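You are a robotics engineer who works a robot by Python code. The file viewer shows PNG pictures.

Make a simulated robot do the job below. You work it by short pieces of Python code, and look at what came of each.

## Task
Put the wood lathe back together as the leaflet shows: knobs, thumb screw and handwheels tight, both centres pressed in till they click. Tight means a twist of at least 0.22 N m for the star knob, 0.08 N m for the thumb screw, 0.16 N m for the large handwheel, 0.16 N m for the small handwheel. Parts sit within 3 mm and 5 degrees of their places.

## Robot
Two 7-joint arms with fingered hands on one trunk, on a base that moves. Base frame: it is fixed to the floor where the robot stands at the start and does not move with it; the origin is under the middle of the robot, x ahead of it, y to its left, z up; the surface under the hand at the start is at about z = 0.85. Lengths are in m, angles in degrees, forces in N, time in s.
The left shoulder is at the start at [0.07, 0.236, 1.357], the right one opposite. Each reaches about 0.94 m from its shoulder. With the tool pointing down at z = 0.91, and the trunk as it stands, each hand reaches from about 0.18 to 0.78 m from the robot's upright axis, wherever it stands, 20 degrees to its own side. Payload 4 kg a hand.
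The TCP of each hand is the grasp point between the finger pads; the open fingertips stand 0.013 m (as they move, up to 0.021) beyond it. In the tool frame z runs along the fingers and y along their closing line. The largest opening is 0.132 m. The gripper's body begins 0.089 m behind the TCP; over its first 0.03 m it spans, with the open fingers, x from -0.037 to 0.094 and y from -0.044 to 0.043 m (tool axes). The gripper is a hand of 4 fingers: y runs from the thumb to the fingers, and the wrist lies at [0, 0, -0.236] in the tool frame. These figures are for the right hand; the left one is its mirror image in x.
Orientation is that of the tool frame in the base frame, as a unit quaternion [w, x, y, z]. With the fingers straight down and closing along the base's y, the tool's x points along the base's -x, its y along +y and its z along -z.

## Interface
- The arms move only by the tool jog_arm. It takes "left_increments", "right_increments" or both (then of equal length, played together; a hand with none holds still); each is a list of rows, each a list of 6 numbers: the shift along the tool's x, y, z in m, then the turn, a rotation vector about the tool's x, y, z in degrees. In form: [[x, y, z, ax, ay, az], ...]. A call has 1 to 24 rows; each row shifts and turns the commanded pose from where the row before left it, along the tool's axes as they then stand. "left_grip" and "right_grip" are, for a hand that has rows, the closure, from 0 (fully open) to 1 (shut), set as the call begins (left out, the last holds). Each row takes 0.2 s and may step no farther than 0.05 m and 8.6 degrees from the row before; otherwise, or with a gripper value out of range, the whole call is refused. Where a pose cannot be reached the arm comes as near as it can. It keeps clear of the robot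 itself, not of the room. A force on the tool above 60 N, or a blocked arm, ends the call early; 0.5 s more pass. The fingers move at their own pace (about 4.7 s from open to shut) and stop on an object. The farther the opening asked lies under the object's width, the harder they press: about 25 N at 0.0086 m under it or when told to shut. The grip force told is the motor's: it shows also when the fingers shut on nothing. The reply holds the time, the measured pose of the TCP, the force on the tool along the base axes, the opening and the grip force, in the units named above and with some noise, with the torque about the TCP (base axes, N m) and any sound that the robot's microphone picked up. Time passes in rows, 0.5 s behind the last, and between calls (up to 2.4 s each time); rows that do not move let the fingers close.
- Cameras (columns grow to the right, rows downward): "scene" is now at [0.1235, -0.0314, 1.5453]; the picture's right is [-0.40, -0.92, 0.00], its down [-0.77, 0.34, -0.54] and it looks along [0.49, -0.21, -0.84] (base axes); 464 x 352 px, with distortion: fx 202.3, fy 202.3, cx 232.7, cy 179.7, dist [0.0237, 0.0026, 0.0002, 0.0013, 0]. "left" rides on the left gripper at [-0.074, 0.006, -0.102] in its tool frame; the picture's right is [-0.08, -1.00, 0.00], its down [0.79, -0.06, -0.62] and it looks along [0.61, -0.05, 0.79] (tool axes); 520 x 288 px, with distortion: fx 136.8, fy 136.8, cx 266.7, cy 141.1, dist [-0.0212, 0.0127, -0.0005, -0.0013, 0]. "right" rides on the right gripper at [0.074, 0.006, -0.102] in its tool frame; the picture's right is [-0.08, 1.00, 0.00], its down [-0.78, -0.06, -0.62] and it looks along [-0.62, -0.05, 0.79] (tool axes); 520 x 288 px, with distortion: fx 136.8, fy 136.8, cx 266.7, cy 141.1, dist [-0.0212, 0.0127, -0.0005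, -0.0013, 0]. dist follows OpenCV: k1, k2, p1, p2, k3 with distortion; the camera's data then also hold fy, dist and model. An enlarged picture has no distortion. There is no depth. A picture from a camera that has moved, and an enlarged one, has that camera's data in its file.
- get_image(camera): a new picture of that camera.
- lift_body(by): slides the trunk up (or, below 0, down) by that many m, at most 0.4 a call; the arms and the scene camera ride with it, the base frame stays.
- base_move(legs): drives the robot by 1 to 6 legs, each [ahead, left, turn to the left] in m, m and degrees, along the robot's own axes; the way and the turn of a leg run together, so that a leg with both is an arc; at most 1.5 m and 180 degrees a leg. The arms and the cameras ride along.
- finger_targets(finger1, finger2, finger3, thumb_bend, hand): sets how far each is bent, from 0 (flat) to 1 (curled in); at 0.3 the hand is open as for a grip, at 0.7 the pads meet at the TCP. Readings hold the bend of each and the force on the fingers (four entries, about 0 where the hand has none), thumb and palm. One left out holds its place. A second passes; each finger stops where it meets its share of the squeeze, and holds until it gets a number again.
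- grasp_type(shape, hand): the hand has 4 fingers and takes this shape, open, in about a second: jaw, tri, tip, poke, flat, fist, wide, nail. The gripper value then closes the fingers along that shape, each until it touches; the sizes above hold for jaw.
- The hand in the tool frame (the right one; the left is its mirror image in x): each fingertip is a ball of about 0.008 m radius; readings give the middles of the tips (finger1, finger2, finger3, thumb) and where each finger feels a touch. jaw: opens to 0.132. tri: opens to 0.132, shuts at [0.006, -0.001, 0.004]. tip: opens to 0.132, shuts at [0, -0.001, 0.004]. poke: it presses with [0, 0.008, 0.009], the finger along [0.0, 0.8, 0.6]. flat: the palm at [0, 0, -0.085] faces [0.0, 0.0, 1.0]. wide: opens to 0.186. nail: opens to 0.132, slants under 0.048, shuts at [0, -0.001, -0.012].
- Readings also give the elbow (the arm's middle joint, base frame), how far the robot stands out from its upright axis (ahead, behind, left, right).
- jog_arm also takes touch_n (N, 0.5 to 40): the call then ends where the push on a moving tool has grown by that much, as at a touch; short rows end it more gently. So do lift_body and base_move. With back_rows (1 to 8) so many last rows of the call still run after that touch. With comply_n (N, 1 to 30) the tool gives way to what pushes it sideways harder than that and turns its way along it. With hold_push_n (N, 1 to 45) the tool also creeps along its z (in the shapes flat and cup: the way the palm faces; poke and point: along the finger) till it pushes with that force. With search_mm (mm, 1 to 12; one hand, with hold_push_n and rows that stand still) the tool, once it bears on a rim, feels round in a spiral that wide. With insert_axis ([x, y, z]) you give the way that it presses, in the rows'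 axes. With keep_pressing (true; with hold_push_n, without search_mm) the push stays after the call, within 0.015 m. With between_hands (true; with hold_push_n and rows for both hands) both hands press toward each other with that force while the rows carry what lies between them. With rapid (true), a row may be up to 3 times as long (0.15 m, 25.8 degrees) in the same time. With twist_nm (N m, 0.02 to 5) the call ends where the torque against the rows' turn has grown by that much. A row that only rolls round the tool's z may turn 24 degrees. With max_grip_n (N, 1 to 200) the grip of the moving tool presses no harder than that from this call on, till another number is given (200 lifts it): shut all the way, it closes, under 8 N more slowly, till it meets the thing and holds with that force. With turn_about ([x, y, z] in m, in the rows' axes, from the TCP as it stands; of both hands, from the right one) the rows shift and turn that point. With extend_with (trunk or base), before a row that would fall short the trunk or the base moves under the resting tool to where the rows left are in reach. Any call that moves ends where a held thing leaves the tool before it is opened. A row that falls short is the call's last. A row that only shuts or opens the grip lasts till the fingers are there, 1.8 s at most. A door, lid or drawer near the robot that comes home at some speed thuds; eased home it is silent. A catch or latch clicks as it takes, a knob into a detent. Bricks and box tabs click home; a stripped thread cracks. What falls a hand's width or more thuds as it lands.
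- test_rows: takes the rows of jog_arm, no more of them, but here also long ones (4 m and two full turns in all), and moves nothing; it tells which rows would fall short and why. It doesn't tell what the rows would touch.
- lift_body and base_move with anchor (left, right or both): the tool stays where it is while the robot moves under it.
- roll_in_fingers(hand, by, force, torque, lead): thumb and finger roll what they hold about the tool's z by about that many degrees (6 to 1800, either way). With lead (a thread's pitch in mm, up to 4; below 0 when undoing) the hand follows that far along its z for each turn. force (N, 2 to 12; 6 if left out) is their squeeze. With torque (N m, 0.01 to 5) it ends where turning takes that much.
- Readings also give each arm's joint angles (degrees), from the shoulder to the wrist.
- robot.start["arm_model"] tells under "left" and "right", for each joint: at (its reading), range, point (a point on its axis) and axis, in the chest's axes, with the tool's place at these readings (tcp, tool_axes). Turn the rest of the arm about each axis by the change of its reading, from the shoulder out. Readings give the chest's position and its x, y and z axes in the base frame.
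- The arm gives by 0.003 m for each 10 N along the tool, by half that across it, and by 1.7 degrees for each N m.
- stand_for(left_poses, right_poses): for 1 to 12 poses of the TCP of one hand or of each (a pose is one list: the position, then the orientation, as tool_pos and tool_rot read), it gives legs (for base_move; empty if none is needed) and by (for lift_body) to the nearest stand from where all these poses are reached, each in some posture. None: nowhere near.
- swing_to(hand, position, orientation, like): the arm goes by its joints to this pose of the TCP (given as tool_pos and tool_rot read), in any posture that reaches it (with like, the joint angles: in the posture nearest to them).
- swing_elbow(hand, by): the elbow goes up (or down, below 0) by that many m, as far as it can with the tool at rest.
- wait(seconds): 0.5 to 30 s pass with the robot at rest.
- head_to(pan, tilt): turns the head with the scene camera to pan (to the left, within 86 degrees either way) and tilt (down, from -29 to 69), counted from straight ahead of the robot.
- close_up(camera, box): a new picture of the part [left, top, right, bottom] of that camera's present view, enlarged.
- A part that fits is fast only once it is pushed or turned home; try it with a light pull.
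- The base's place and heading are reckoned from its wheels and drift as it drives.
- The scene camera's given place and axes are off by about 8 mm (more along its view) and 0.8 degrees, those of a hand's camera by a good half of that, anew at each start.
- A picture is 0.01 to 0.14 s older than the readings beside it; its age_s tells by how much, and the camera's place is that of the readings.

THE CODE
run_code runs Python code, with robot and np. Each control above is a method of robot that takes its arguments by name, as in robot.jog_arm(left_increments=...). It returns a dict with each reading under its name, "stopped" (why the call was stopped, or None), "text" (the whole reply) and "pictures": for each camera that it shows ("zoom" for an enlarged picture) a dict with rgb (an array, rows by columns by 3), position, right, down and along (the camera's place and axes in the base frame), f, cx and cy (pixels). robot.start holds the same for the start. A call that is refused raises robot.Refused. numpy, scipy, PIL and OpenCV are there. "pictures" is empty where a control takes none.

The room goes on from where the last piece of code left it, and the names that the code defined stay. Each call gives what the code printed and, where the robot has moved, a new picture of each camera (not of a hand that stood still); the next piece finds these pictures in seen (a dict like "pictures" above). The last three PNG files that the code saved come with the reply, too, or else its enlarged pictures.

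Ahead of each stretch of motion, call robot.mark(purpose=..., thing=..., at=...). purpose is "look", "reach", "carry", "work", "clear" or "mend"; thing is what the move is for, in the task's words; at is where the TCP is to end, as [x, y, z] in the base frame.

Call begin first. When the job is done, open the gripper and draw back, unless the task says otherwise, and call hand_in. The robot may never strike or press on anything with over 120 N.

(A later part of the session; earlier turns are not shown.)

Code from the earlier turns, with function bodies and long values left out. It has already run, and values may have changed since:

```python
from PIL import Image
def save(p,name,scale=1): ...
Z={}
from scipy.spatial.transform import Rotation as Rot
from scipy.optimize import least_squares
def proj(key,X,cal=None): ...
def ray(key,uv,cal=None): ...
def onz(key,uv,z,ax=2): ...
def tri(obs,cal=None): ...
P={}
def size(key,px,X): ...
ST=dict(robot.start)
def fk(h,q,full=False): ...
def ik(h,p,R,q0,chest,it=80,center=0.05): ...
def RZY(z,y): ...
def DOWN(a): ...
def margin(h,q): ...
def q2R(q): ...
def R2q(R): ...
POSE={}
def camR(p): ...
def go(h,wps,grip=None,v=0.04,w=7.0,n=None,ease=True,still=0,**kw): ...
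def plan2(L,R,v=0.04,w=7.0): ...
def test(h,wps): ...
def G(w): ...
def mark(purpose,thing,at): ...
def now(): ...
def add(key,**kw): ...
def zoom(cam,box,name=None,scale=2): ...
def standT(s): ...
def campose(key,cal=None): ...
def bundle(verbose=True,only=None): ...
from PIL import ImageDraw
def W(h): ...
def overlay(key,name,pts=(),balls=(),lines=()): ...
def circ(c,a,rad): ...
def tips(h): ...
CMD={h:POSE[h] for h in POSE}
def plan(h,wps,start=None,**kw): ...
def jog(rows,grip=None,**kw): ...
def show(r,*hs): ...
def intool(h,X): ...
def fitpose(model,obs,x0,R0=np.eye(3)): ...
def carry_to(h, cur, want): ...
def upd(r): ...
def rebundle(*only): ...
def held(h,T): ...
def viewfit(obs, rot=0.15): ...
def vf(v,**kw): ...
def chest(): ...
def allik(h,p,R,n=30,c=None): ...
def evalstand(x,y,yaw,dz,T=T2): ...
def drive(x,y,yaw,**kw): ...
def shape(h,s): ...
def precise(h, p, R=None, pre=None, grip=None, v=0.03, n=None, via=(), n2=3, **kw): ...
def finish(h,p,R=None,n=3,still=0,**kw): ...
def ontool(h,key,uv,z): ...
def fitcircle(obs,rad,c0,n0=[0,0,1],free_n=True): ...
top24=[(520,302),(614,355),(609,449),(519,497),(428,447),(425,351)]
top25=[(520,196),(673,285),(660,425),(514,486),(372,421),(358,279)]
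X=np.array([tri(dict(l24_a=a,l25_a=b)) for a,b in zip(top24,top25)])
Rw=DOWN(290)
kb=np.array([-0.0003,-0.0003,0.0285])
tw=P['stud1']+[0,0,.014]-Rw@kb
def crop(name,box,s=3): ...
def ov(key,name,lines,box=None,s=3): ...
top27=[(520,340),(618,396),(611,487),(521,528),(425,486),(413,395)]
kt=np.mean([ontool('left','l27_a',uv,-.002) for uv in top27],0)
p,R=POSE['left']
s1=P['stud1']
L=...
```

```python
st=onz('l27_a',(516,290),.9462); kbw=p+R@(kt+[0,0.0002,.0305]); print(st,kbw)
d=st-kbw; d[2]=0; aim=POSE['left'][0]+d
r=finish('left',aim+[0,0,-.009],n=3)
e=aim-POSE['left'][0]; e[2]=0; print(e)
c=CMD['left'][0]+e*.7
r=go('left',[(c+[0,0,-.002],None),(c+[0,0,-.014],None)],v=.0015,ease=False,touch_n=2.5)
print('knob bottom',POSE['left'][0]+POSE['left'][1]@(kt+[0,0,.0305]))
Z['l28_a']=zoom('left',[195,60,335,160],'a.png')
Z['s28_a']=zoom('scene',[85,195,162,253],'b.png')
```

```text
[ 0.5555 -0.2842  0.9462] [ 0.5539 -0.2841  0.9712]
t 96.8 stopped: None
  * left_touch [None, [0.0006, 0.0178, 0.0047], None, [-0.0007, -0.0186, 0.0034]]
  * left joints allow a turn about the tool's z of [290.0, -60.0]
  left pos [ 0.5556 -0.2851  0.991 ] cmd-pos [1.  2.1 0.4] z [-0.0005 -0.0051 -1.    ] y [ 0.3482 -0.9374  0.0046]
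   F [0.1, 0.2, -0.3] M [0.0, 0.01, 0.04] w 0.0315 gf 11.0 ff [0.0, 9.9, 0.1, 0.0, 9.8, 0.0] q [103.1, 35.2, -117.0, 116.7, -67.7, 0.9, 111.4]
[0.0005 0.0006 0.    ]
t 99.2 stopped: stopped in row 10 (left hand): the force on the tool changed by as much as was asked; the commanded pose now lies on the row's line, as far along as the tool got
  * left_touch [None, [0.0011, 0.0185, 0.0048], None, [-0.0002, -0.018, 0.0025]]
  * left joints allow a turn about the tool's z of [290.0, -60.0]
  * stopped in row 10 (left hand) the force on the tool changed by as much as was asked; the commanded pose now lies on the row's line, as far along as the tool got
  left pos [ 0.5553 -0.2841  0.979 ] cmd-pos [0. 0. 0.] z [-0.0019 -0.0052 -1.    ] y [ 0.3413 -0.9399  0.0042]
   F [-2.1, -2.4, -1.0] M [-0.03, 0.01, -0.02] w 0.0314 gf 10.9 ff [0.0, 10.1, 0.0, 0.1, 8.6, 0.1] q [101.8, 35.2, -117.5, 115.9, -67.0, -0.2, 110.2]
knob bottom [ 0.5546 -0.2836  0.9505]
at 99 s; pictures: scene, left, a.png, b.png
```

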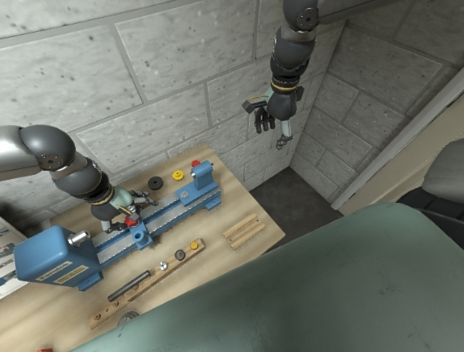

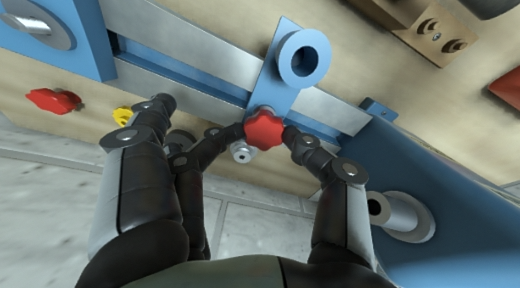

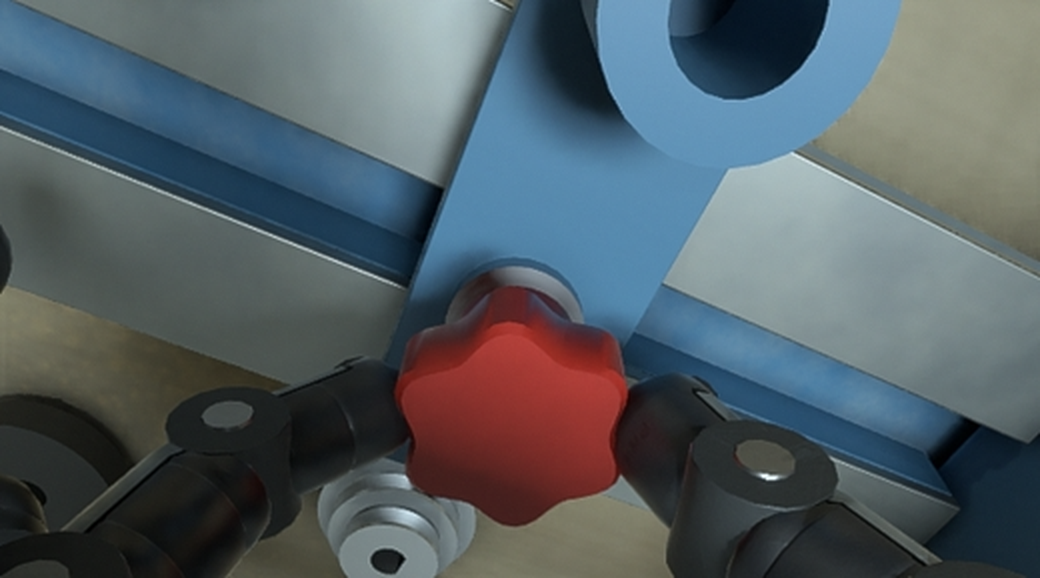

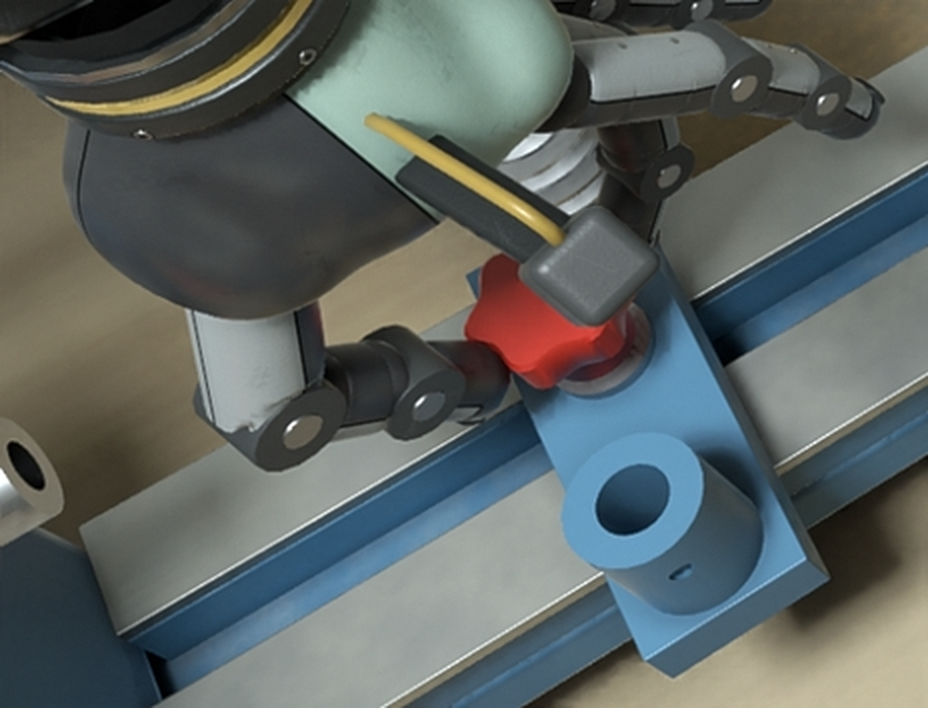

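```python
mark('work','star knob',POSE['left'][0]-[0,0,.004])
R=POSE['left'][1]
r=jog({'left':np.array([np.r_[R.T@[-.0004,-.0005,0],0,0,0]]+[[0]*6]*3)},hold_push_n=3)
def roll(h,**kw):
    r=robot.roll_in_fingers(hand=h,**kw); upd(r); CMD[h]=POSE[h]; show(r,h); print(r[h+'_fingertips']); return r
r=roll('left',by=180,lead=1.25,torque=0.1)
Z['l29_a']=zoom('left',[195,60,335,160],'a.png')
Z['s29_a']=zoom('scene',[85,195,162,253],'b.png')
```

```text
t 100.1 stopped: None
  * left_mean force [-1.9, -0.5, 3.26]
  * left_touch [None, [0.001, 0.0179, 0.0052], None, [-0.0013, -0.0185, 0.0027]]
  * left joints allow a turn about the tool's z of [290.0, -60.0]
  left pos [ 0.5556 -0.2841  0.9786] cmd-pos [0. 0. 0.] z [ 0.     -0.0051 -1.    ] y [ 0.3414 -0.9399  0.0048]
   F [-2.0, -0.5, 3.6] M [-0.05, -0.01, -0.02] w 0.0314 gf 11.5 ff [0.1, 10.1, 0.0, 0.0, 9.6, 0.0] q [101.6, 35.1, -117.5, 115.8, -66.9, -0.3, 110.1]
t 107.1 stopped: None
  * left_mean force [-0.56, 0.25, 1.61]
  * fingers rolled 180.0
  * strokes 2
  left pos [ 0.5567 -0.2819  0.9785] cmd-pos [0. 0. 0.] z [ 0.0004 -0.0024 -1.    ] y [-0.3443  0.9389 -0.0024]
   F [-0.3, 0.5, 0.2] M [0.02, 0.01, -0.01] w 0.0413 gf 0.2 ff [0.1, 0.0, 0.0, 0.0, 0.1, 0.1] q [93.3, 37.9, -106.1, 115.2, -75.9, -3.7, -71.5]
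[[-0.0233, 0.1008, -0.0109], [0.0003, 0.0287, 0.0053], [0.0229, 0.0966, -0.0068], [0.0002, -0.0309, 0.0043]]
at 107 s; pictures: scene, left, a.png, b.png
```

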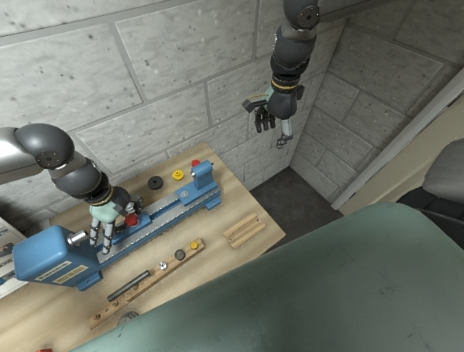

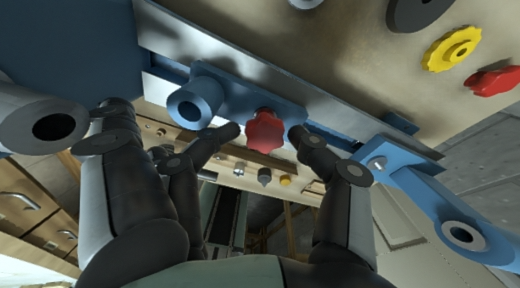

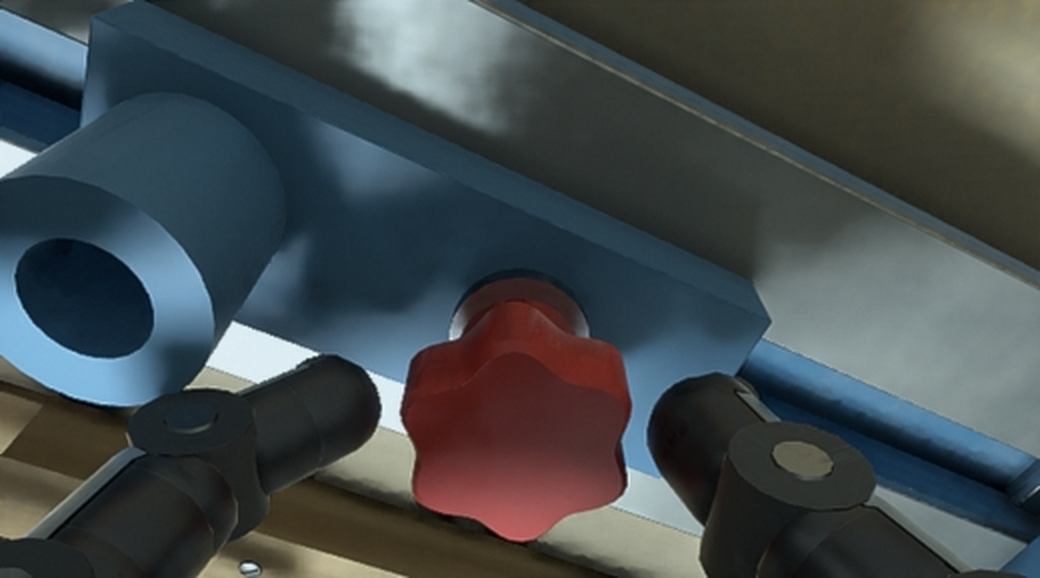

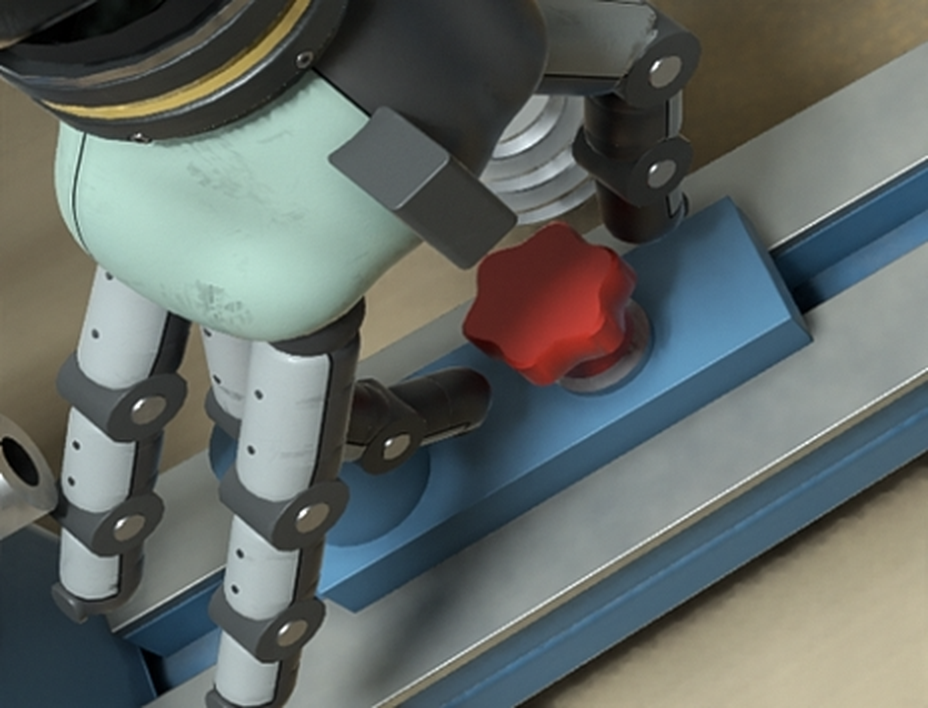

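```python
def yaw(h): y=POSE[h][1][:,1]; return np.degrees(np.arctan2(y[1],y[0]))%360
def rollrows(deg,step=20,dz=0):
    n=int(np.ceil(abs(deg)/step)); return np.array([[0,0,dz/n,0,0,deg/n]]*n)
mark('mend','tool rest holder',POSE['left'][0])
r=jog({'left':rollrows(-20,10)})
r=jog({'left':np.vstack([rollrows(-105,12),rollrows(-85,6)])},{'left':G(.095)})
print(yaw('left'))
Z['s30_a']=zoom('scene',[95,205,172,263],'a.png')
```

```text
t 108.0 stopped: None
  * left joints allow a turn about the tool's z of [120.0, -220.0]
  left pos [ 0.5549 -0.2823  0.977 ] cmd-pos [1.8 0.4 1.5] z [-0.0007 -0.0022 -1.    ] y [-0.6438  0.7652 -0.0012]
   F [0.3, -0.6, -0.2] M [0.01, 0.0, 0.02] w 0.0413 gf 0.0 ff [0.0, 0.1, 0.1, 0.0, 0.0, 0.0] q [96.2, 36.9, -110.6, 115.3, -72.5, -2.7, -50.9]
t 113.3 stopped: None
  * left_touch [None, None, None, [-0.0089, -0.0574, -0.0006]]
  * left joints allow a turn about the tool's z of [320.0, -30.0]
  left pos [ 0.5574 -0.284   0.9781] cmd-pos [-0.7  2.1  0.4] z [-0.001  -0.0019 -1.    ] y [ 0.7691 -0.6391  0.0004]
   F [-0.2, 0.8, -0.9] M [-0.03, -0.05, -0.02] w 0.0959 gf 0.0 ff [0.1, 0.1, 0.0, 0.0, 0.7, 0.0] q [95.9, 37.0, -110.0, 115.2, -72.9, -2.7, 139.1]
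320.2766345069389
at 113 s; pictures: scene, left, a.png
```

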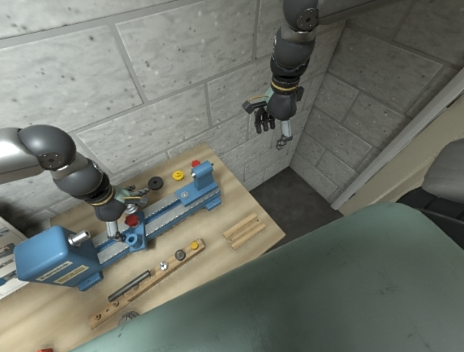

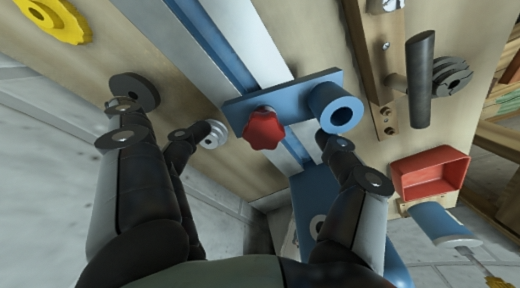

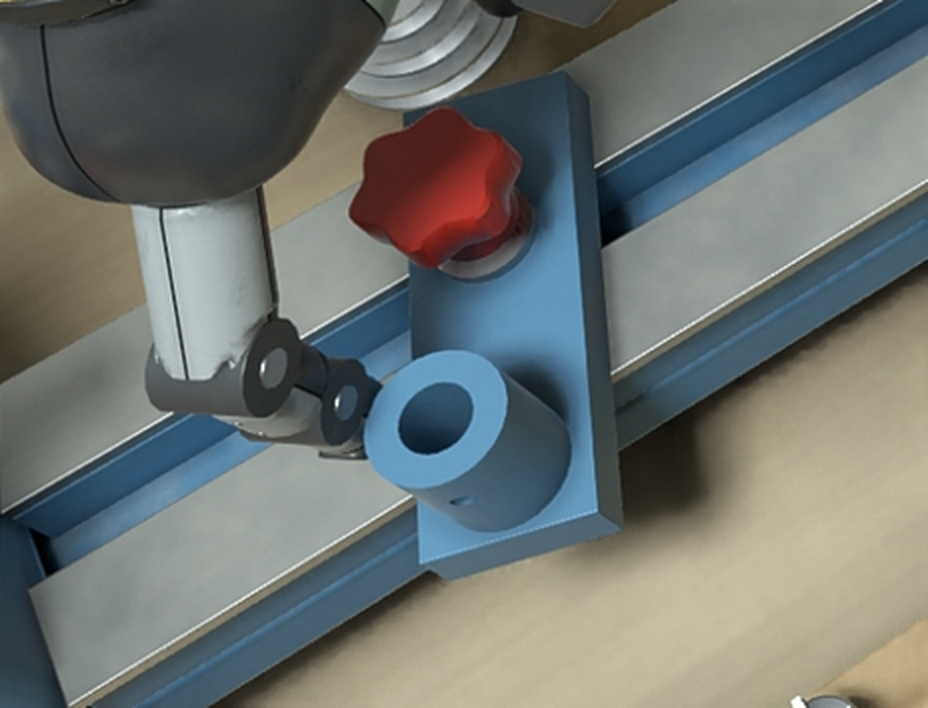

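```python
def ang(key,a,b,z=.9422): d=onz(key,b,z)-onz(key,a,z); return np.degrees(np.arctan2(d[1],d[0]))
a1=ang('s30_a',(599,511),(565,71)); a2=ang('s30_a',(421,564),(403,114)); rail=ang('s30_a',(75,703),(925,165),.9249)+90; print(a1,a2,rail)
need=-((a1+a2)/2-rail)+0.7
r=jog({'left':rollrows(-need,4)})
print(yaw('left'))
Z['s31_a']=zoom('scene',[95,205,172,263],'a.png')
Z['l31_a']=zoom('left',[205,45,375,160],'b.png')
```

```text
-18.518210989794127 -18.448634480730785 1.0365709149290154
t 114.8 stopped: None
  * left_touch [None, None, None, [-0.0089, -0.058, 0.0003]]
  * left joints allow a turn about the tool's z of [340.0, -10.0]
  left pos [ 0.5552 -0.2839  0.978 ] cmd-pos [1.5 1.9 0.5] z [-0.0016 -0.003  -1.    ] y [ 0.9407 -0.3391 -0.0005]
   F [-0.3, 1.1, 0.1] M [0.03, 0.02, -0.02] w 0.0964 gf 0.1 ff [0.0, 0.0, 0.0, 0.1, 0.8, 0.0] q [95.6, 37.1, -109.5, 115.2, -73.3, -2.8, 159.0]
340.17614556230853
at 115 s; pictures: scene, left, a.png, b.png
```

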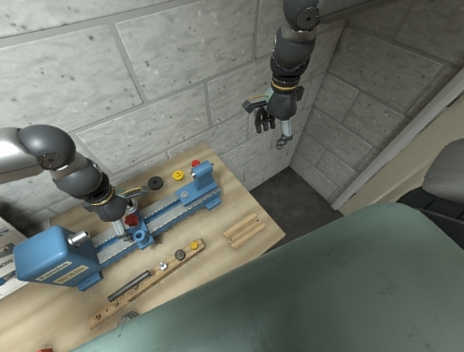

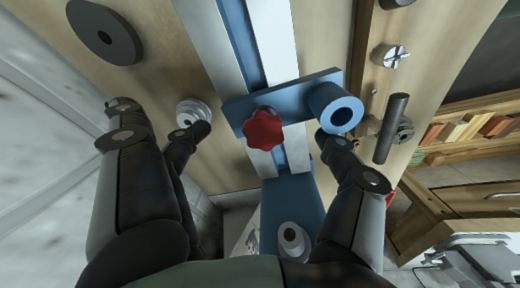

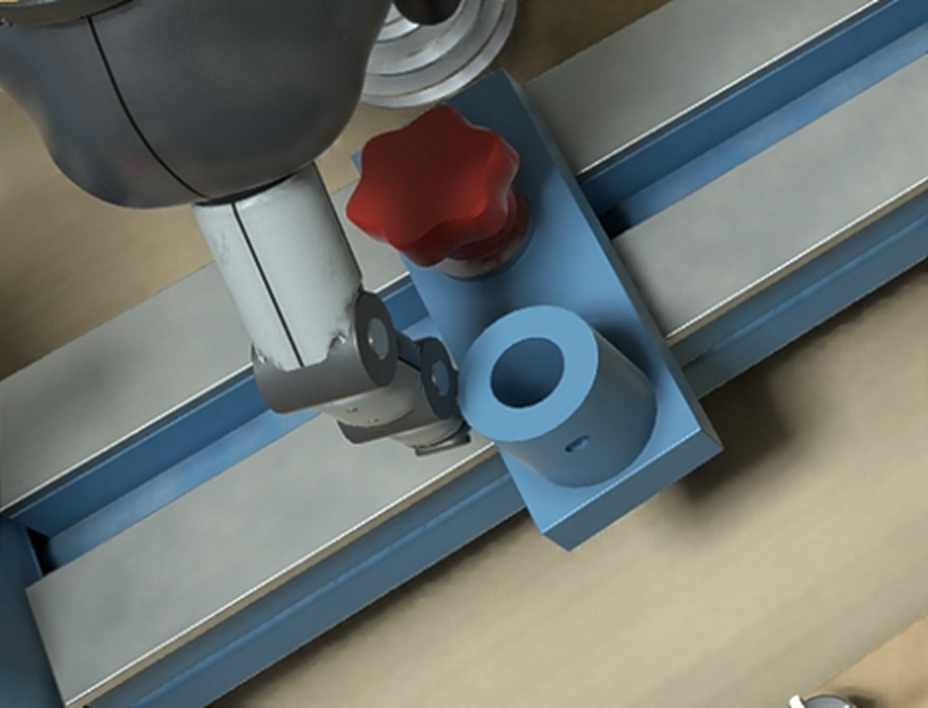

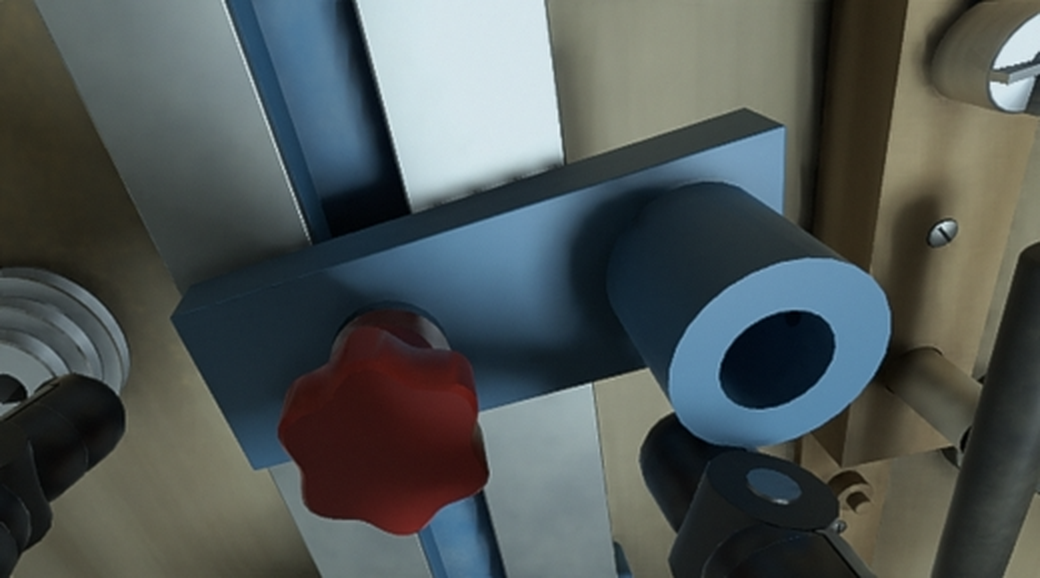

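```python
print('banjo',ang('l31_a',(784,126),(172,317)),'rail',ang('l31_a',(545,0),(617,577),.9249)-90, 'scene',ang('s31_a',(703,433),(501,69)),ang('s31_a',(75,703),(925,180),.9249)+90)
lob=np.array([onz('l31_a',uv,.980) for uv in [(366,364),(464,391),(487,481),(406,532),(309,508),(283,427)]]); kc=lob.mean(0); print(kc,np.degrees(np.arctan2(*(lob-kc)[:,1::-1].T))%60)
def turn_to(h,p,R,step=22,pre=0):
    # rows that only roll, after one row that takes the tool to p and squares it up
    p0,R0=CMD[h]; M=R0.T@R; 
    sw=np.cross([0,0,1],M[:,2]); S=Rot.from_rotvec(sw).as_matrix(); a=np.degrees(Rot.from_matrix(S.T@M).as_rotvec()[2])
    return np.r_[R0.T@(np.asarray(p)-p0),np.degrees(sw)],a
mark('work','star knob',[kc[0],kc[1],.974])
r=jog({'left':np.vstack([rollrows(50,6),np.zeros((1,6))])},{'left':G(.044)})
print(intool('left',kc))
r=jog({'left':np.vstack([np.zeros((1,6)),rollrows(80,20)])},{'left':1.0},max_grip_n=12,hold_push_n=3,twist_nm=.15)
Z['l32_a']=zoom('left',[195,60,335,160],'a.png')
Z['s32_a']=zoom('scene',[95,205,172,263],'b.png')
```

```text
banjo 1.375362435300106 rail -0.0882621798112524 scene 1.6486915171310257 0.057495132614391764
[ 0.5552 -0.2852  0.98  ] [23.4846 28.6389 26.1796 25.3508 24.182  25.705 ]
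t 117.3 stopped: None
  * left joints allow a turn about the tool's z of [290.0, -60.0]
  left pos [ 0.5567 -0.2836  0.9758] cmd-pos [-0.   1.7  2.7] z [-0.0051  0.0013 -1.    ] y [ 0.3465 -0.938  -0.003 ]
   F [0.4, 0.2, -0.6] M [0.02, 0.01, -0.01] w 0.0451 gf 0.0 ff [0.0, 0.0, 0.0, 0.0, 0.0, 0.0] q [98.1, 36.2, -112.7, 115.2, -71.0, -1.5, 109.6]
[-0.002   0.0009 -0.0042]
t 120.0 stopped: None
  * left_touch [None, [0.0005, 0.0194, 0.0049], None, [-0.0016, -0.0155, 0.0021]]
  * left joints allow a turn about the tool's z of [210.0, -140.0]
  left pos [ 0.5542 -0.2837  0.9766] cmd-pos [0. 0. 0.] z [-0.003  -0.0011 -1.    ] y [-0.8646 -0.5024  0.0031]
   F [1.5, -3.0, 1.8] M [-0.02, -0.01, 0.09] w 0.0311 gf 11.9 ff [0.3, 10.6, 0.0, 0.1, 10.9, 0.0] q [100.9, 35.2, -116.7, 115.6, -67.6, -0.5, 30.1]
at 120 s; pictures: scene, left, a.png, b.png
```

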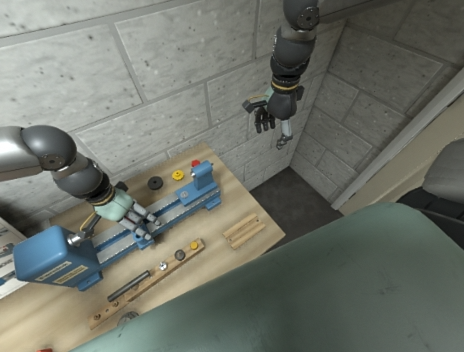

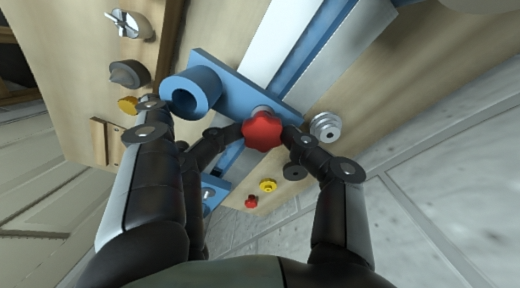

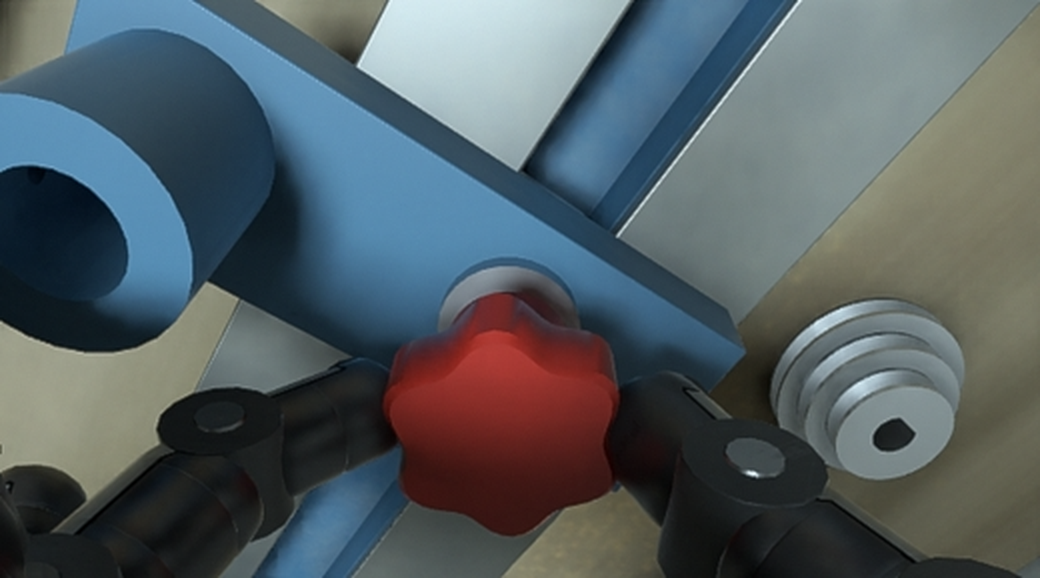

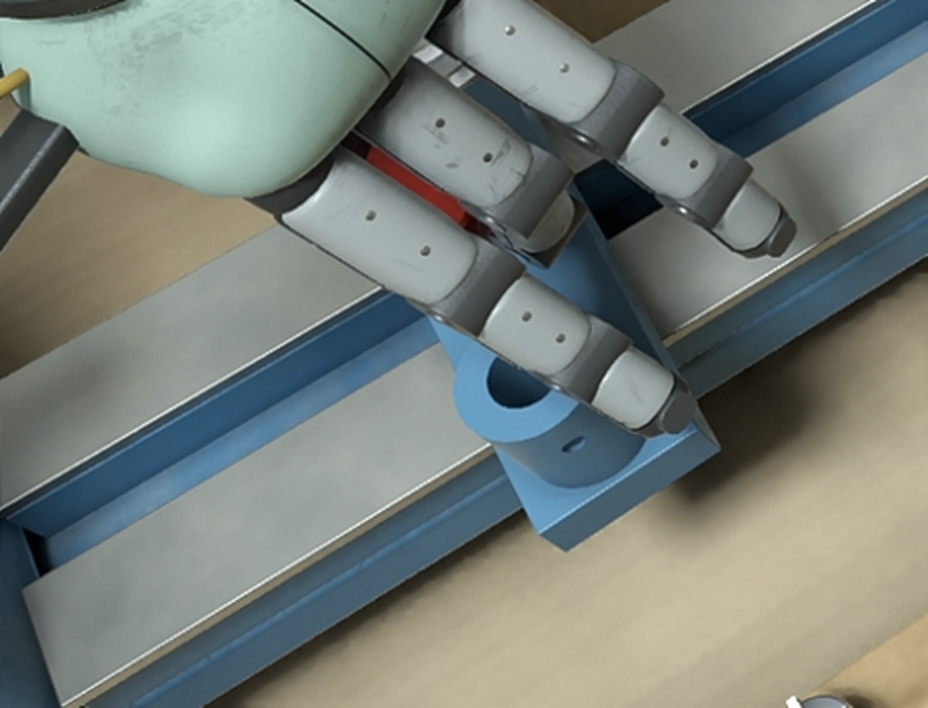

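```python
def back(h,p,R,deg,w):
    # open, centre on the axis point p (tool squared to R's axis) and roll back by deg
    row,_=turn_to(h,p,R)
    rr=rollrows(-deg,22)
    return jog({h:np.vstack([np.zeros((1,6)),row,rr])},{h:G(w)})
def fwd(h,deg,grip=12,tw=.15,step=20,**kw):
    return jog({h:np.vstack([np.zeros((1,6)),rollrows(deg,step)])},{h:1.0},max_grip_n=grip,twist_nm=tw,**kw)
ax1=np.array([.5548,-.2848,.976])
r=back('left',ax1,DOWN(0),333-yaw('left'),.044)
Z['s33_a']=zoom('scene',[95,205,172,263],'a.png')
r=fwd('left',119,hold_push_n=3)
if not r['stopped']:
    r=back('left',ax1,DOWN(0),333-yaw('left'),.044)
Z['s34_a']=zoom('scene',[95,205,172,263],'b.png')
```

```text
t 122.8 stopped: None
  * left joints allow a turn about the tool's z of [330.0, -20.0]
  left pos [ 0.5567 -0.2855  0.9745] cmd-pos [-1.9  0.7  1.5] z [-0.0005  0.002  -1.    ] y [ 0.8939 -0.4483 -0.0013]
   F [-0.2, 0.5, 0.7] M [0.06, -0.02, 0.0] w 0.0447 gf 0.1 ff [0.1, 0.0, 0.0, 0.1, 0.1, 0.0] q [95.9, 36.3, -111.1, 114.6, -72.0, -3.0, 152.1]
t 126.0 stopped: None
  * left_touch [None, [0.0005, 0.018, 0.0054], None, [-0.0011, -0.017, 0.003]]
  * left joints allow a turn about the tool's z of [210.0, -140.0]
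  left pos [ 0.5546 -0.2841  0.9733] cmd-pos [0. 0. 0.] z [-0.0024 -0.0042 -1.    ] y [-0.8284 -0.5601  0.0044]
   F [-2.3, -2.1, 2.1] M [-0.04, 0.02, 0.03] w 0.0307 gf 11.8 ff [0.0, 12.5, 0.0, 0.0, 10.0, 0.0] q [100.2, 34.8, -117.2, 115.1, -67.0, -1.2, 33.9]
t 129.3 stopped: None
  * left joints allow a turn about the tool's z of [330.0, -20.0]
  left pos [ 0.5567 -0.285   0.9744] cmd-pos [-1.9  0.2  1.6] z [ 0.0072  0.0034 -1.    ] y [ 0.8931 -0.4499  0.0049]
   F [0.4, -0.2, 0.1] M [0.03, -0.01, -0.01] w 0.0448 gf 0.0 ff [0.1, 0.0, 0.0, 0.0, 0.0, 0.0] q [95.9, 36.2, -110.6, 114.9, -72.6, -3.5, 152.4]
at 129 s; pictures: scene, left, a.png, b.png
```

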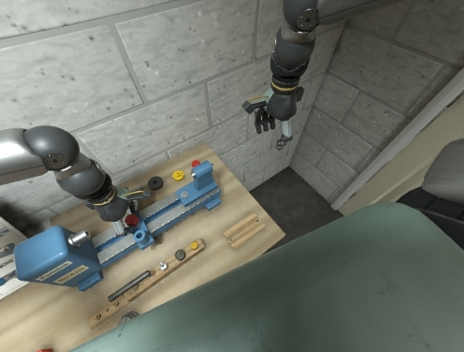

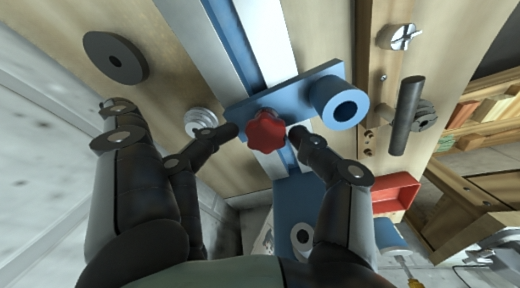

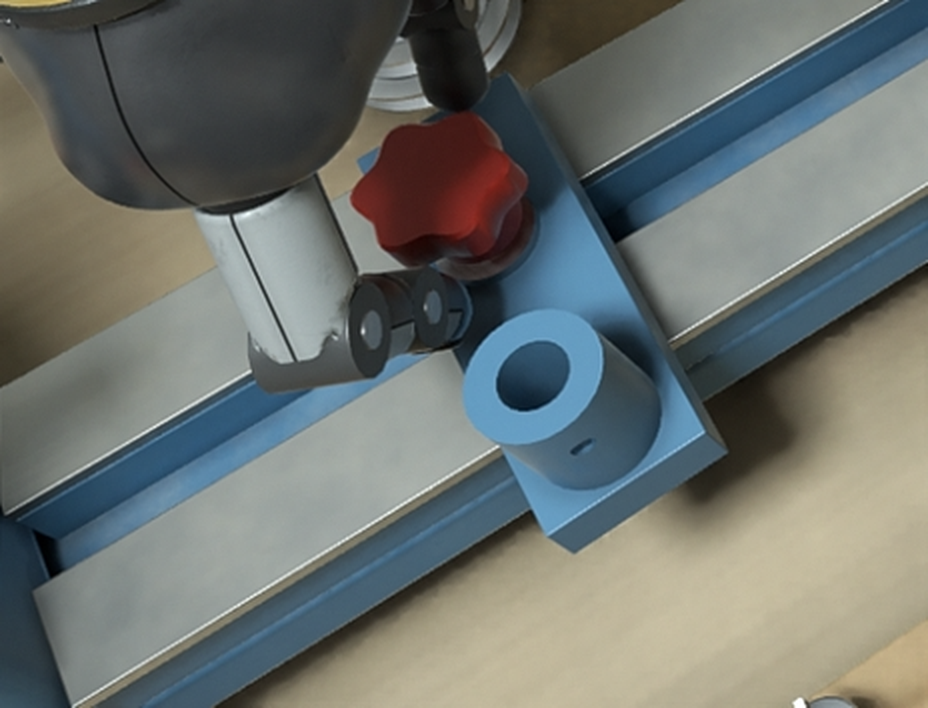

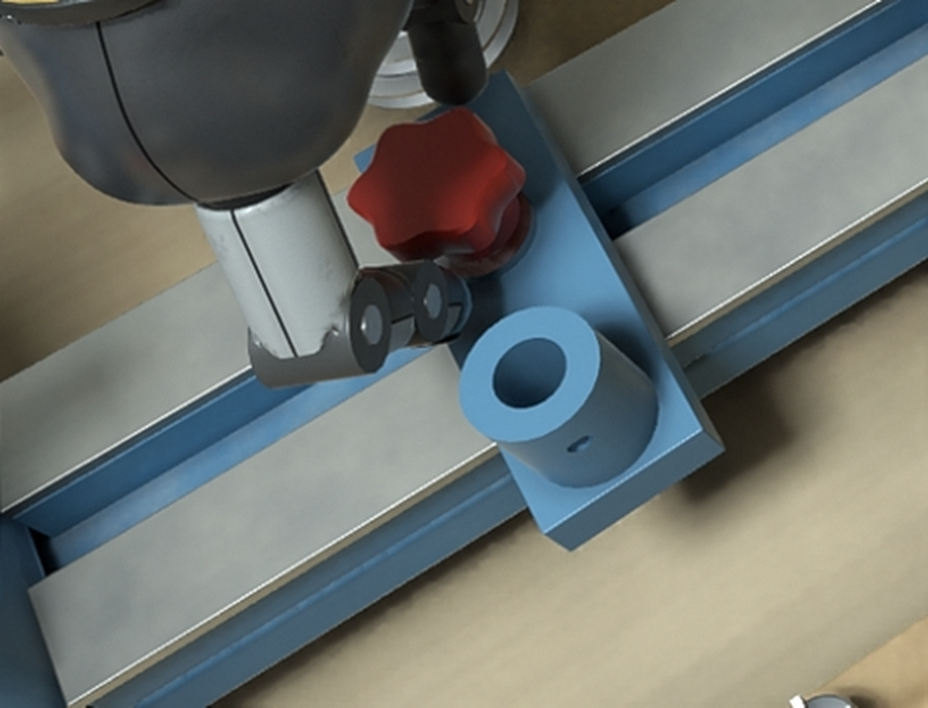

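```python
import cv2
def redpos(key,tmpl):
    im=np.asarray(Z[key]['rgb']).astype(np.float32); m=(im[...,0]>1.7*im[...,1]+5)&(im[...,0]>1.7*im[...,2])
    v,u=np.nonzero(m); s=u*0.8+v*0.6; k=np.argsort(s)[:2000]
    T=np.asarray(Z[tmpl[0]]['rgb']).astype(np.float32)[tmpl[1][1]:tmpl[1][3],tmpl[1][0]:tmpl[1][2]]
    c=cv2.matchTemplate(cv2.resize(im,None,fx=4,fy=4),cv2.resize(T,None,fx=4,fy=4),cv2.TM_CCOEFF_NORMED); j,i=np.unravel_index(c.argmax(),c.shape)
    return round(float(s[k].mean()-(i*.8+j*.6)/4),2)
tm=('s31_a',(300,10,440,100))
print([redpos(k,tm) for k in ('s31_a','s33_a','s34_a')])
QUIET=[False]
_show=show
def show(r,*hs):
    if QUIET[0]:
        for h in hs: print('t',r['time_s'],(r['stopped'] or '')[:70],POSE[h][0],'yaw',round(yaw(h)),'F',r[h+'_wrist_force'],'M',r[h+'_moment'],'w',r[h+'_width'],[f'{k}: {r[k]}' for k in r if 'sound' in k or 'heard' in k])
    else: _show(r,*hs)
QUIET[0]=True
for i in range(4):
    r=fwd('left',119,hold_push_n=2)
    if r['stopped']: break
    ax1[2]-=.0004
    r=back('left',ax1,DOWN(0),333-yaw('left'),.044)
    if r['stopped']: break
    Z['s35_a']=zoom('scene',[95,205,172,263],'a.png'); print(redpos('s35_a',tm))
```

```text
[-35.17, -32.96, -33.33]
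t 132.6  [ 0.5541 -0.2848  0.9751] yaw 214 F [-3.1, -1.4, 1.8] M [-0.04, 0.06, 0.01] w 0.0317 []
t 135.4  [ 0.5576 -0.2851  0.9739] yaw 333 F [-0.1, 0.0, 0.7] M [0.04, -0.01, 0.01] w 0.0445 []
-32.47
t 138.9  [ 0.5536 -0.2859  0.9728] yaw 214 F [-5.8, 0.1, 2.3] M [-0.02, 0.05, 0.04] w 0.0327 []
t 141.9  [ 0.5587 -0.2849  0.9752] yaw 334 F [0.1, -0.4, 0.5] M [-0.01, 0.0, -0.05] w 0.044 []
-31.34
t 145.4  [ 0.5547 -0.2865  0.9735] yaw 214 F [-3.9, -4.5, 1.3] M [-0.05, 0.12, 0.03] w 0.0307 []
t 149.3  [ 0.5597 -0.2822  0.9733] yaw 333 F [0.3, 0.5, 0.5] M [0.0, 0.02, -0.01] w 0.0451 []
-30.48
t 152.5  [ 0.5583 -0.2869  0.9736] yaw 214 F [-2.1, -7.6, 2.4] M [-0.11, 0.08, 0.09] w 0.0318 []
t 156.7  [ 0.5549 -0.28    0.9732] yaw 334 F [-0.1, 0.5, 0.0] M [-0.04, -0.01, 0.01] w 0.0435 []
-29.55
at 157 s; pictures: scene, left, a.png
```

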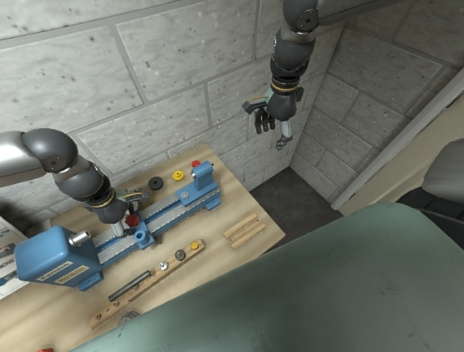

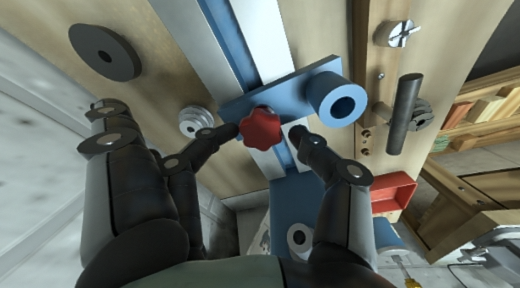

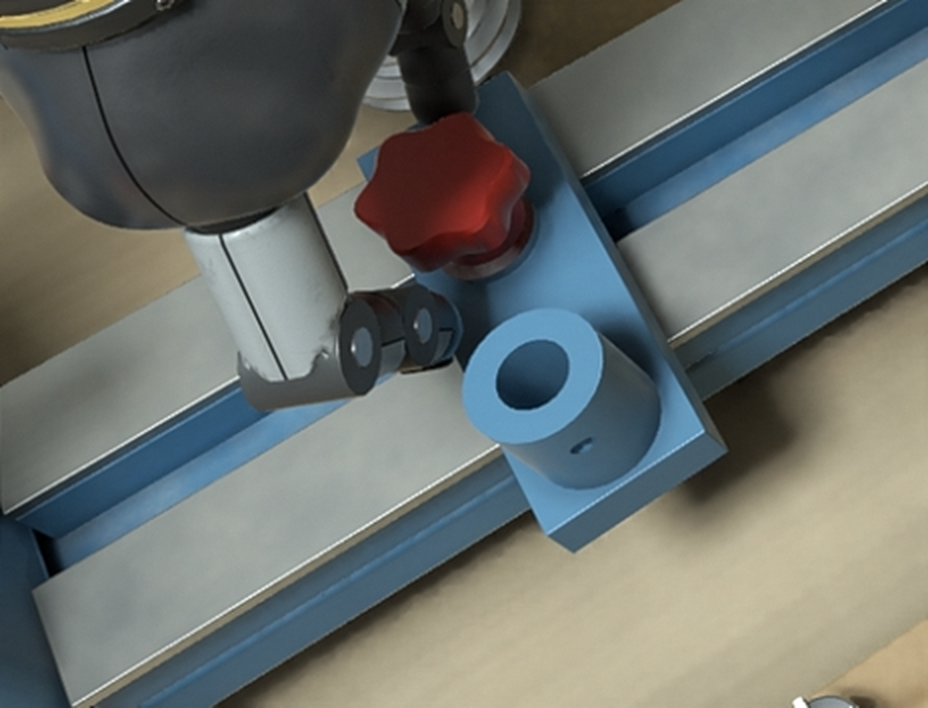

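```python
Z['l36_a']=zoom('left',[205,95,325,162],'a.png'); print(POSE['left'],ST['left_joint angles'])
def redmask(key):
    im=np.asarray(Z[key]['rgb']).astype(np.float32); m=((im[...,0]>1.5*im[...,1]+4)&(im[...,0]>1.5*im[...,2])).astype(np.uint8)
    n,lab,stt,cen=cv2.connectedComponentsWithStats(m); return lab==1+np.argmax(stt[1:,4])
def knobfit(h,key,ztop):
    # fits the far half of the star's outline (the top face's rim) in the plane z=ztop
    m=redmask(key); cs,_=cv2.findContours(m.astype(np.uint8),cv2.RETR_EXTERNAL,cv2.CHAIN_APPROX_NONE); c=max(cs,key=len)[:,0,:].astype(float)
    v0,v1=c[:,1].min(),c[:,1].max(); wd=np.ptp(c[:,0]); c=c[c[:,1]>v1-0.58*wd]
    X=np.array([onz(key,(uv+.5)*2-.5,ztop-.0012) for uv in c[::2]])[:,:2]
    def res(x):
        d=X-x[:2]; a=np.arctan2(d[:,1],d[:,0]); return (np.linalg.norm(d,axis=1)-x[2]-x[3]*np.cos(6*a)-x[4]*np.sin(6*a))*1e3
    s=least_squares(res,np.r_[POSE[h][0][:2],.017,0,0],x_scale=1e-3,loss='soft_l1',f_scale=.3)
    return np.r_[s.x[:2],ztop],s.x[2],(np.degrees(np.arctan2(s.x[4],s.x[3]))/6+30)%60,np.sqrt(np.mean(s.fun**2))
kc,rad,val,rms=knobfit('left','l36_a',.9775); print(kc,rad,val,rms,intool('left',kc))
print(knobfit('left','l28_a',.981))
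```

```text
(array([ 0.5549, -0.28  ,  0.9732]), array([[ 0.4426,  0.8967, -0.0013],
       [ 0.8967, -0.4426,  0.0046],
       [ 0.0036, -0.0032, -1.    ]])) [95.0, 37.1, -110.2, 114.9, -72.9, -3.6, 152.2]
[ 0.5562 -0.2841  0.9775] 0.017364425435792395 47.3551770288053 0.5976670470515747 [-0.0031  0.003  -0.0043]
(array([ 0.5536, -0.2847,  0.981 ]), np.float64(0.01733345668332198), np.float64(54.77037608973275), np.float64(0.34686654157332836))
at 157 s; pictures: a.png
```

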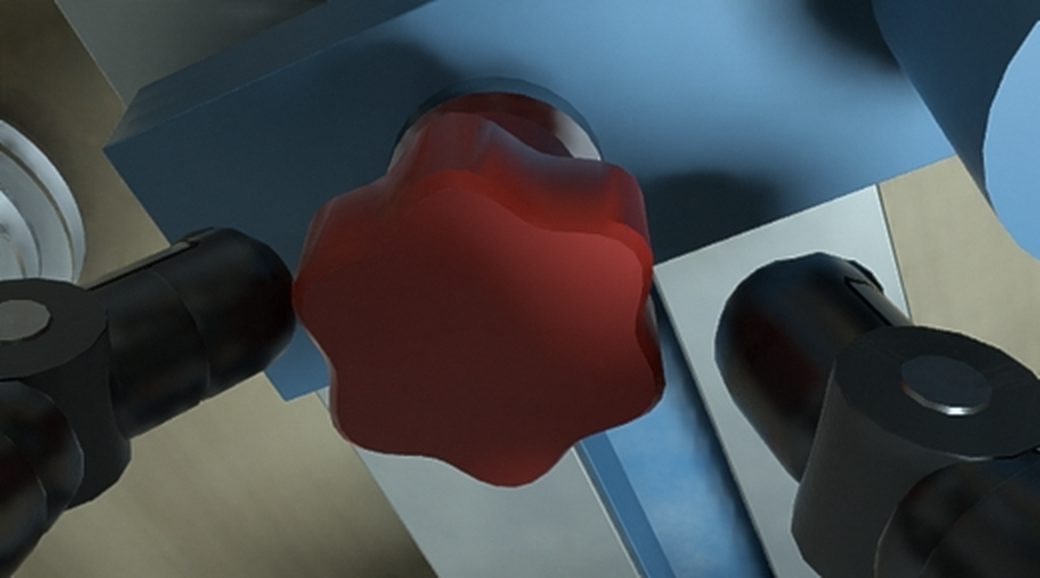

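```python
def fixrow(h,p,z,gain=.7):
    p0,R0=POSE[h]; e=R0.T@(np.asarray(p)-p0); sw=np.cross([0,0,1],R0.T@np.asarray(z,float))
    return np.r_[e*gain,np.degrees(sw)*gain*.7]
def fwd(h,deg,p,z,grip=12,tw=.15,step=20,gain=.6,dz=0,**kw):
    return jog({h:np.vstack([fixrow(h,p,z,gain),np.zeros((2,6)),rollrows(deg,step)])},{h:1.0},max_grip_n=grip,twist_nm=tw,**kw)
def back(h,deg,w):
    return jog({h:np.vstack([np.zeros((1,6)),rollrows(-deg,22)])},{h:G(w)})
ax1=np.array([.5555,-.2843,.9735]); DZ=[0,0,-1]
for i in range(6):
    r=fwd('left',119,ax1,DZ,gain=1 if i==0 else .5)
    if r['stopped']: break
    ax1[2]=max(ax1[2]-.0003,.9725)
    r=back('left',333-yaw('left'),.045)
    if r['stopped']: break
    Z['s35_a']=zoom('scene',[95,205,172,263]); print(redpos('s35_a',tm))
print(r['text'])
Z['s37_a']=zoom('scene',[95,205,172,263],'a.png');Z['l37_a']=zoom('left',[195,60,335,160],'b.png')
```

```text
t 159.0  [ 0.5557 -0.284   0.9729] yaw 214 F [0.3, -0.5, -0.6] M [0.0, 0.0, 0.08] w 0.0293 []
t 161.6  [ 0.5567 -0.2844  0.9726] yaw 333 F [-0.1, 0.6, -0.6] M [0.03, 0.0, -0.01] w 0.0447 []
-30.17
t 164.6  [ 0.5553 -0.2831  0.9725] yaw 214 F [-1.5, -0.4, -0.6] M [0.01, 0.03, 0.04] w 0.0307 []
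t 168.2  [ 0.5569 -0.2841  0.9734] yaw 333 F [0.5, 0.2, -0.4] M [0.01, -0.01, 0.01] w 0.0438 []
-30.0
t 170.6  [ 0.5541 -0.2821  0.9709] yaw 214 F [0.0, 2.7, 0.3] M [-0.01, 0.03, 0.02] w 0.0306 []
t 173.6  [ 0.5534 -0.2851  0.9726] yaw 333 F [0.7, 0.4, -0.2] M [0.03, 0.01, 0.03] w 0.0446 []
-30.26
t 175.9  [ 0.5555 -0.2841  0.9732] yaw 214 F [-1.2, 1.0, 0.1] M [0.01, -0.04, -0.01] w 0.0308 []
t 178.5  [ 0.5565 -0.2847  0.9725] yaw 333 F [0.0, 0.3, -1.0] M [0.01, 0.01, 0.02] w 0.0451 []
-28.55
t 180.7  [ 0.5551 -0.2837  0.9712] yaw 214 F [1.4, -2.5, -0.2] M [-0.03, 0.05, 0.1] w 0.0306 []
t 183.6  [ 0.5554 -0.2839  0.9729] yaw 333 F [0.3, -1.0, -0.7] M [0.0, -0.02, 0.02] w 0.0436 []
-27.59
t 186.9 stopped in row 9 (left hand): the torque grew by the amount asked; the [ 0.5529 -0.2825  0.971 ] yaw 221 F [-2.3, 2.5, 0.3] M [0.01, 0.05, -0.11] w 0.0289 []
time_s: 186.9
left_tool_pos: [0.5525, -0.2847, 0.9717]
left_tool_rot: [0.0, 0.912, -0.411, -0.004]
left_wrist_force: [-2.3, 2.5, 0.3]
left_moment: [0.01, 0.05, -0.11]
left_width: 0.0289
left_grip_force: 11.7
left_shape: tip
left_bend: [0.26, 0.61, 0.27, 0.61]
left_finger forces: [0.0, 11.7, 0.0, 0.1, 10.7, 0.1]
left_fingertips: [[-0.0233, 0.0781, 0.0039], [-0.0003, 0.0212, 0.0061], [0.0228, 0.0776, 0.0031], [0.0001, -0.0257, 0.0035]]
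left_touch: [-, [0.0011, 0.0171, 0.0049], -, [0.0016, -0.0178, 0.0034]]
left_joint angles: [101.0, 34.3, -118.6, 115.3, -66.2, -0.8, 41.9]
left_elbow: [0.5244, -0.0306, 1.4035]
right_tool_pos: [0.4664, -0.7382, 1.1292]
right_tool_rot: [-0.002, 0.777, 0.629, -0.002]
right_wrist_force: [-0.7, 0.9, 0.1]
right_moment: [0.01, 0.0, 0.03]
right_width: 0.0592
right_grip_force: 0.0
right_shape: jaw
right_bend: [0.52, 0.52, 0.52, 0.52]
right_finger forces: [0.0, 0.0, 0.0, 0.1, 0.0, 0.0]
right_fingertips: [[0.0225, 0.0373, 0.0063], [-0.0004, 0.0375, 0.0057], [-0.0229, 0.0366, 0.0048], [0.0002, -0.0393, 0.0033]]
right_joint angles: [-39.2, 133.0, 37.8, 120.3, -64.5, 22.4, 153.2]
right_elbow: [0.2198, -0.871, 1.5394]
left joints allow a turn about the tool's z of: [220.0, -130.0]
trunk travel left (down, up): [-0.84, 0.1]
robot x, y, heading: [0.0784, -0.3482, -12.1]
stands out: [0.528, 0.288, 0.486, 0.56]
chest position: [0.0825, -0.3526, 1.36]
chest axes: [[0.9783, -0.207, -0.0032], [0.207, 0.9783, 0.0001], [0.0031, -0.0008, 1.0]]
head pan, tilt: [-23.6, 57.5]
stopped in row 9 (left hand): the torque grew by the amount asked; the commanded pose is now the measured one
at 187 s; pictures: scene, left, a.png, b.png
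```

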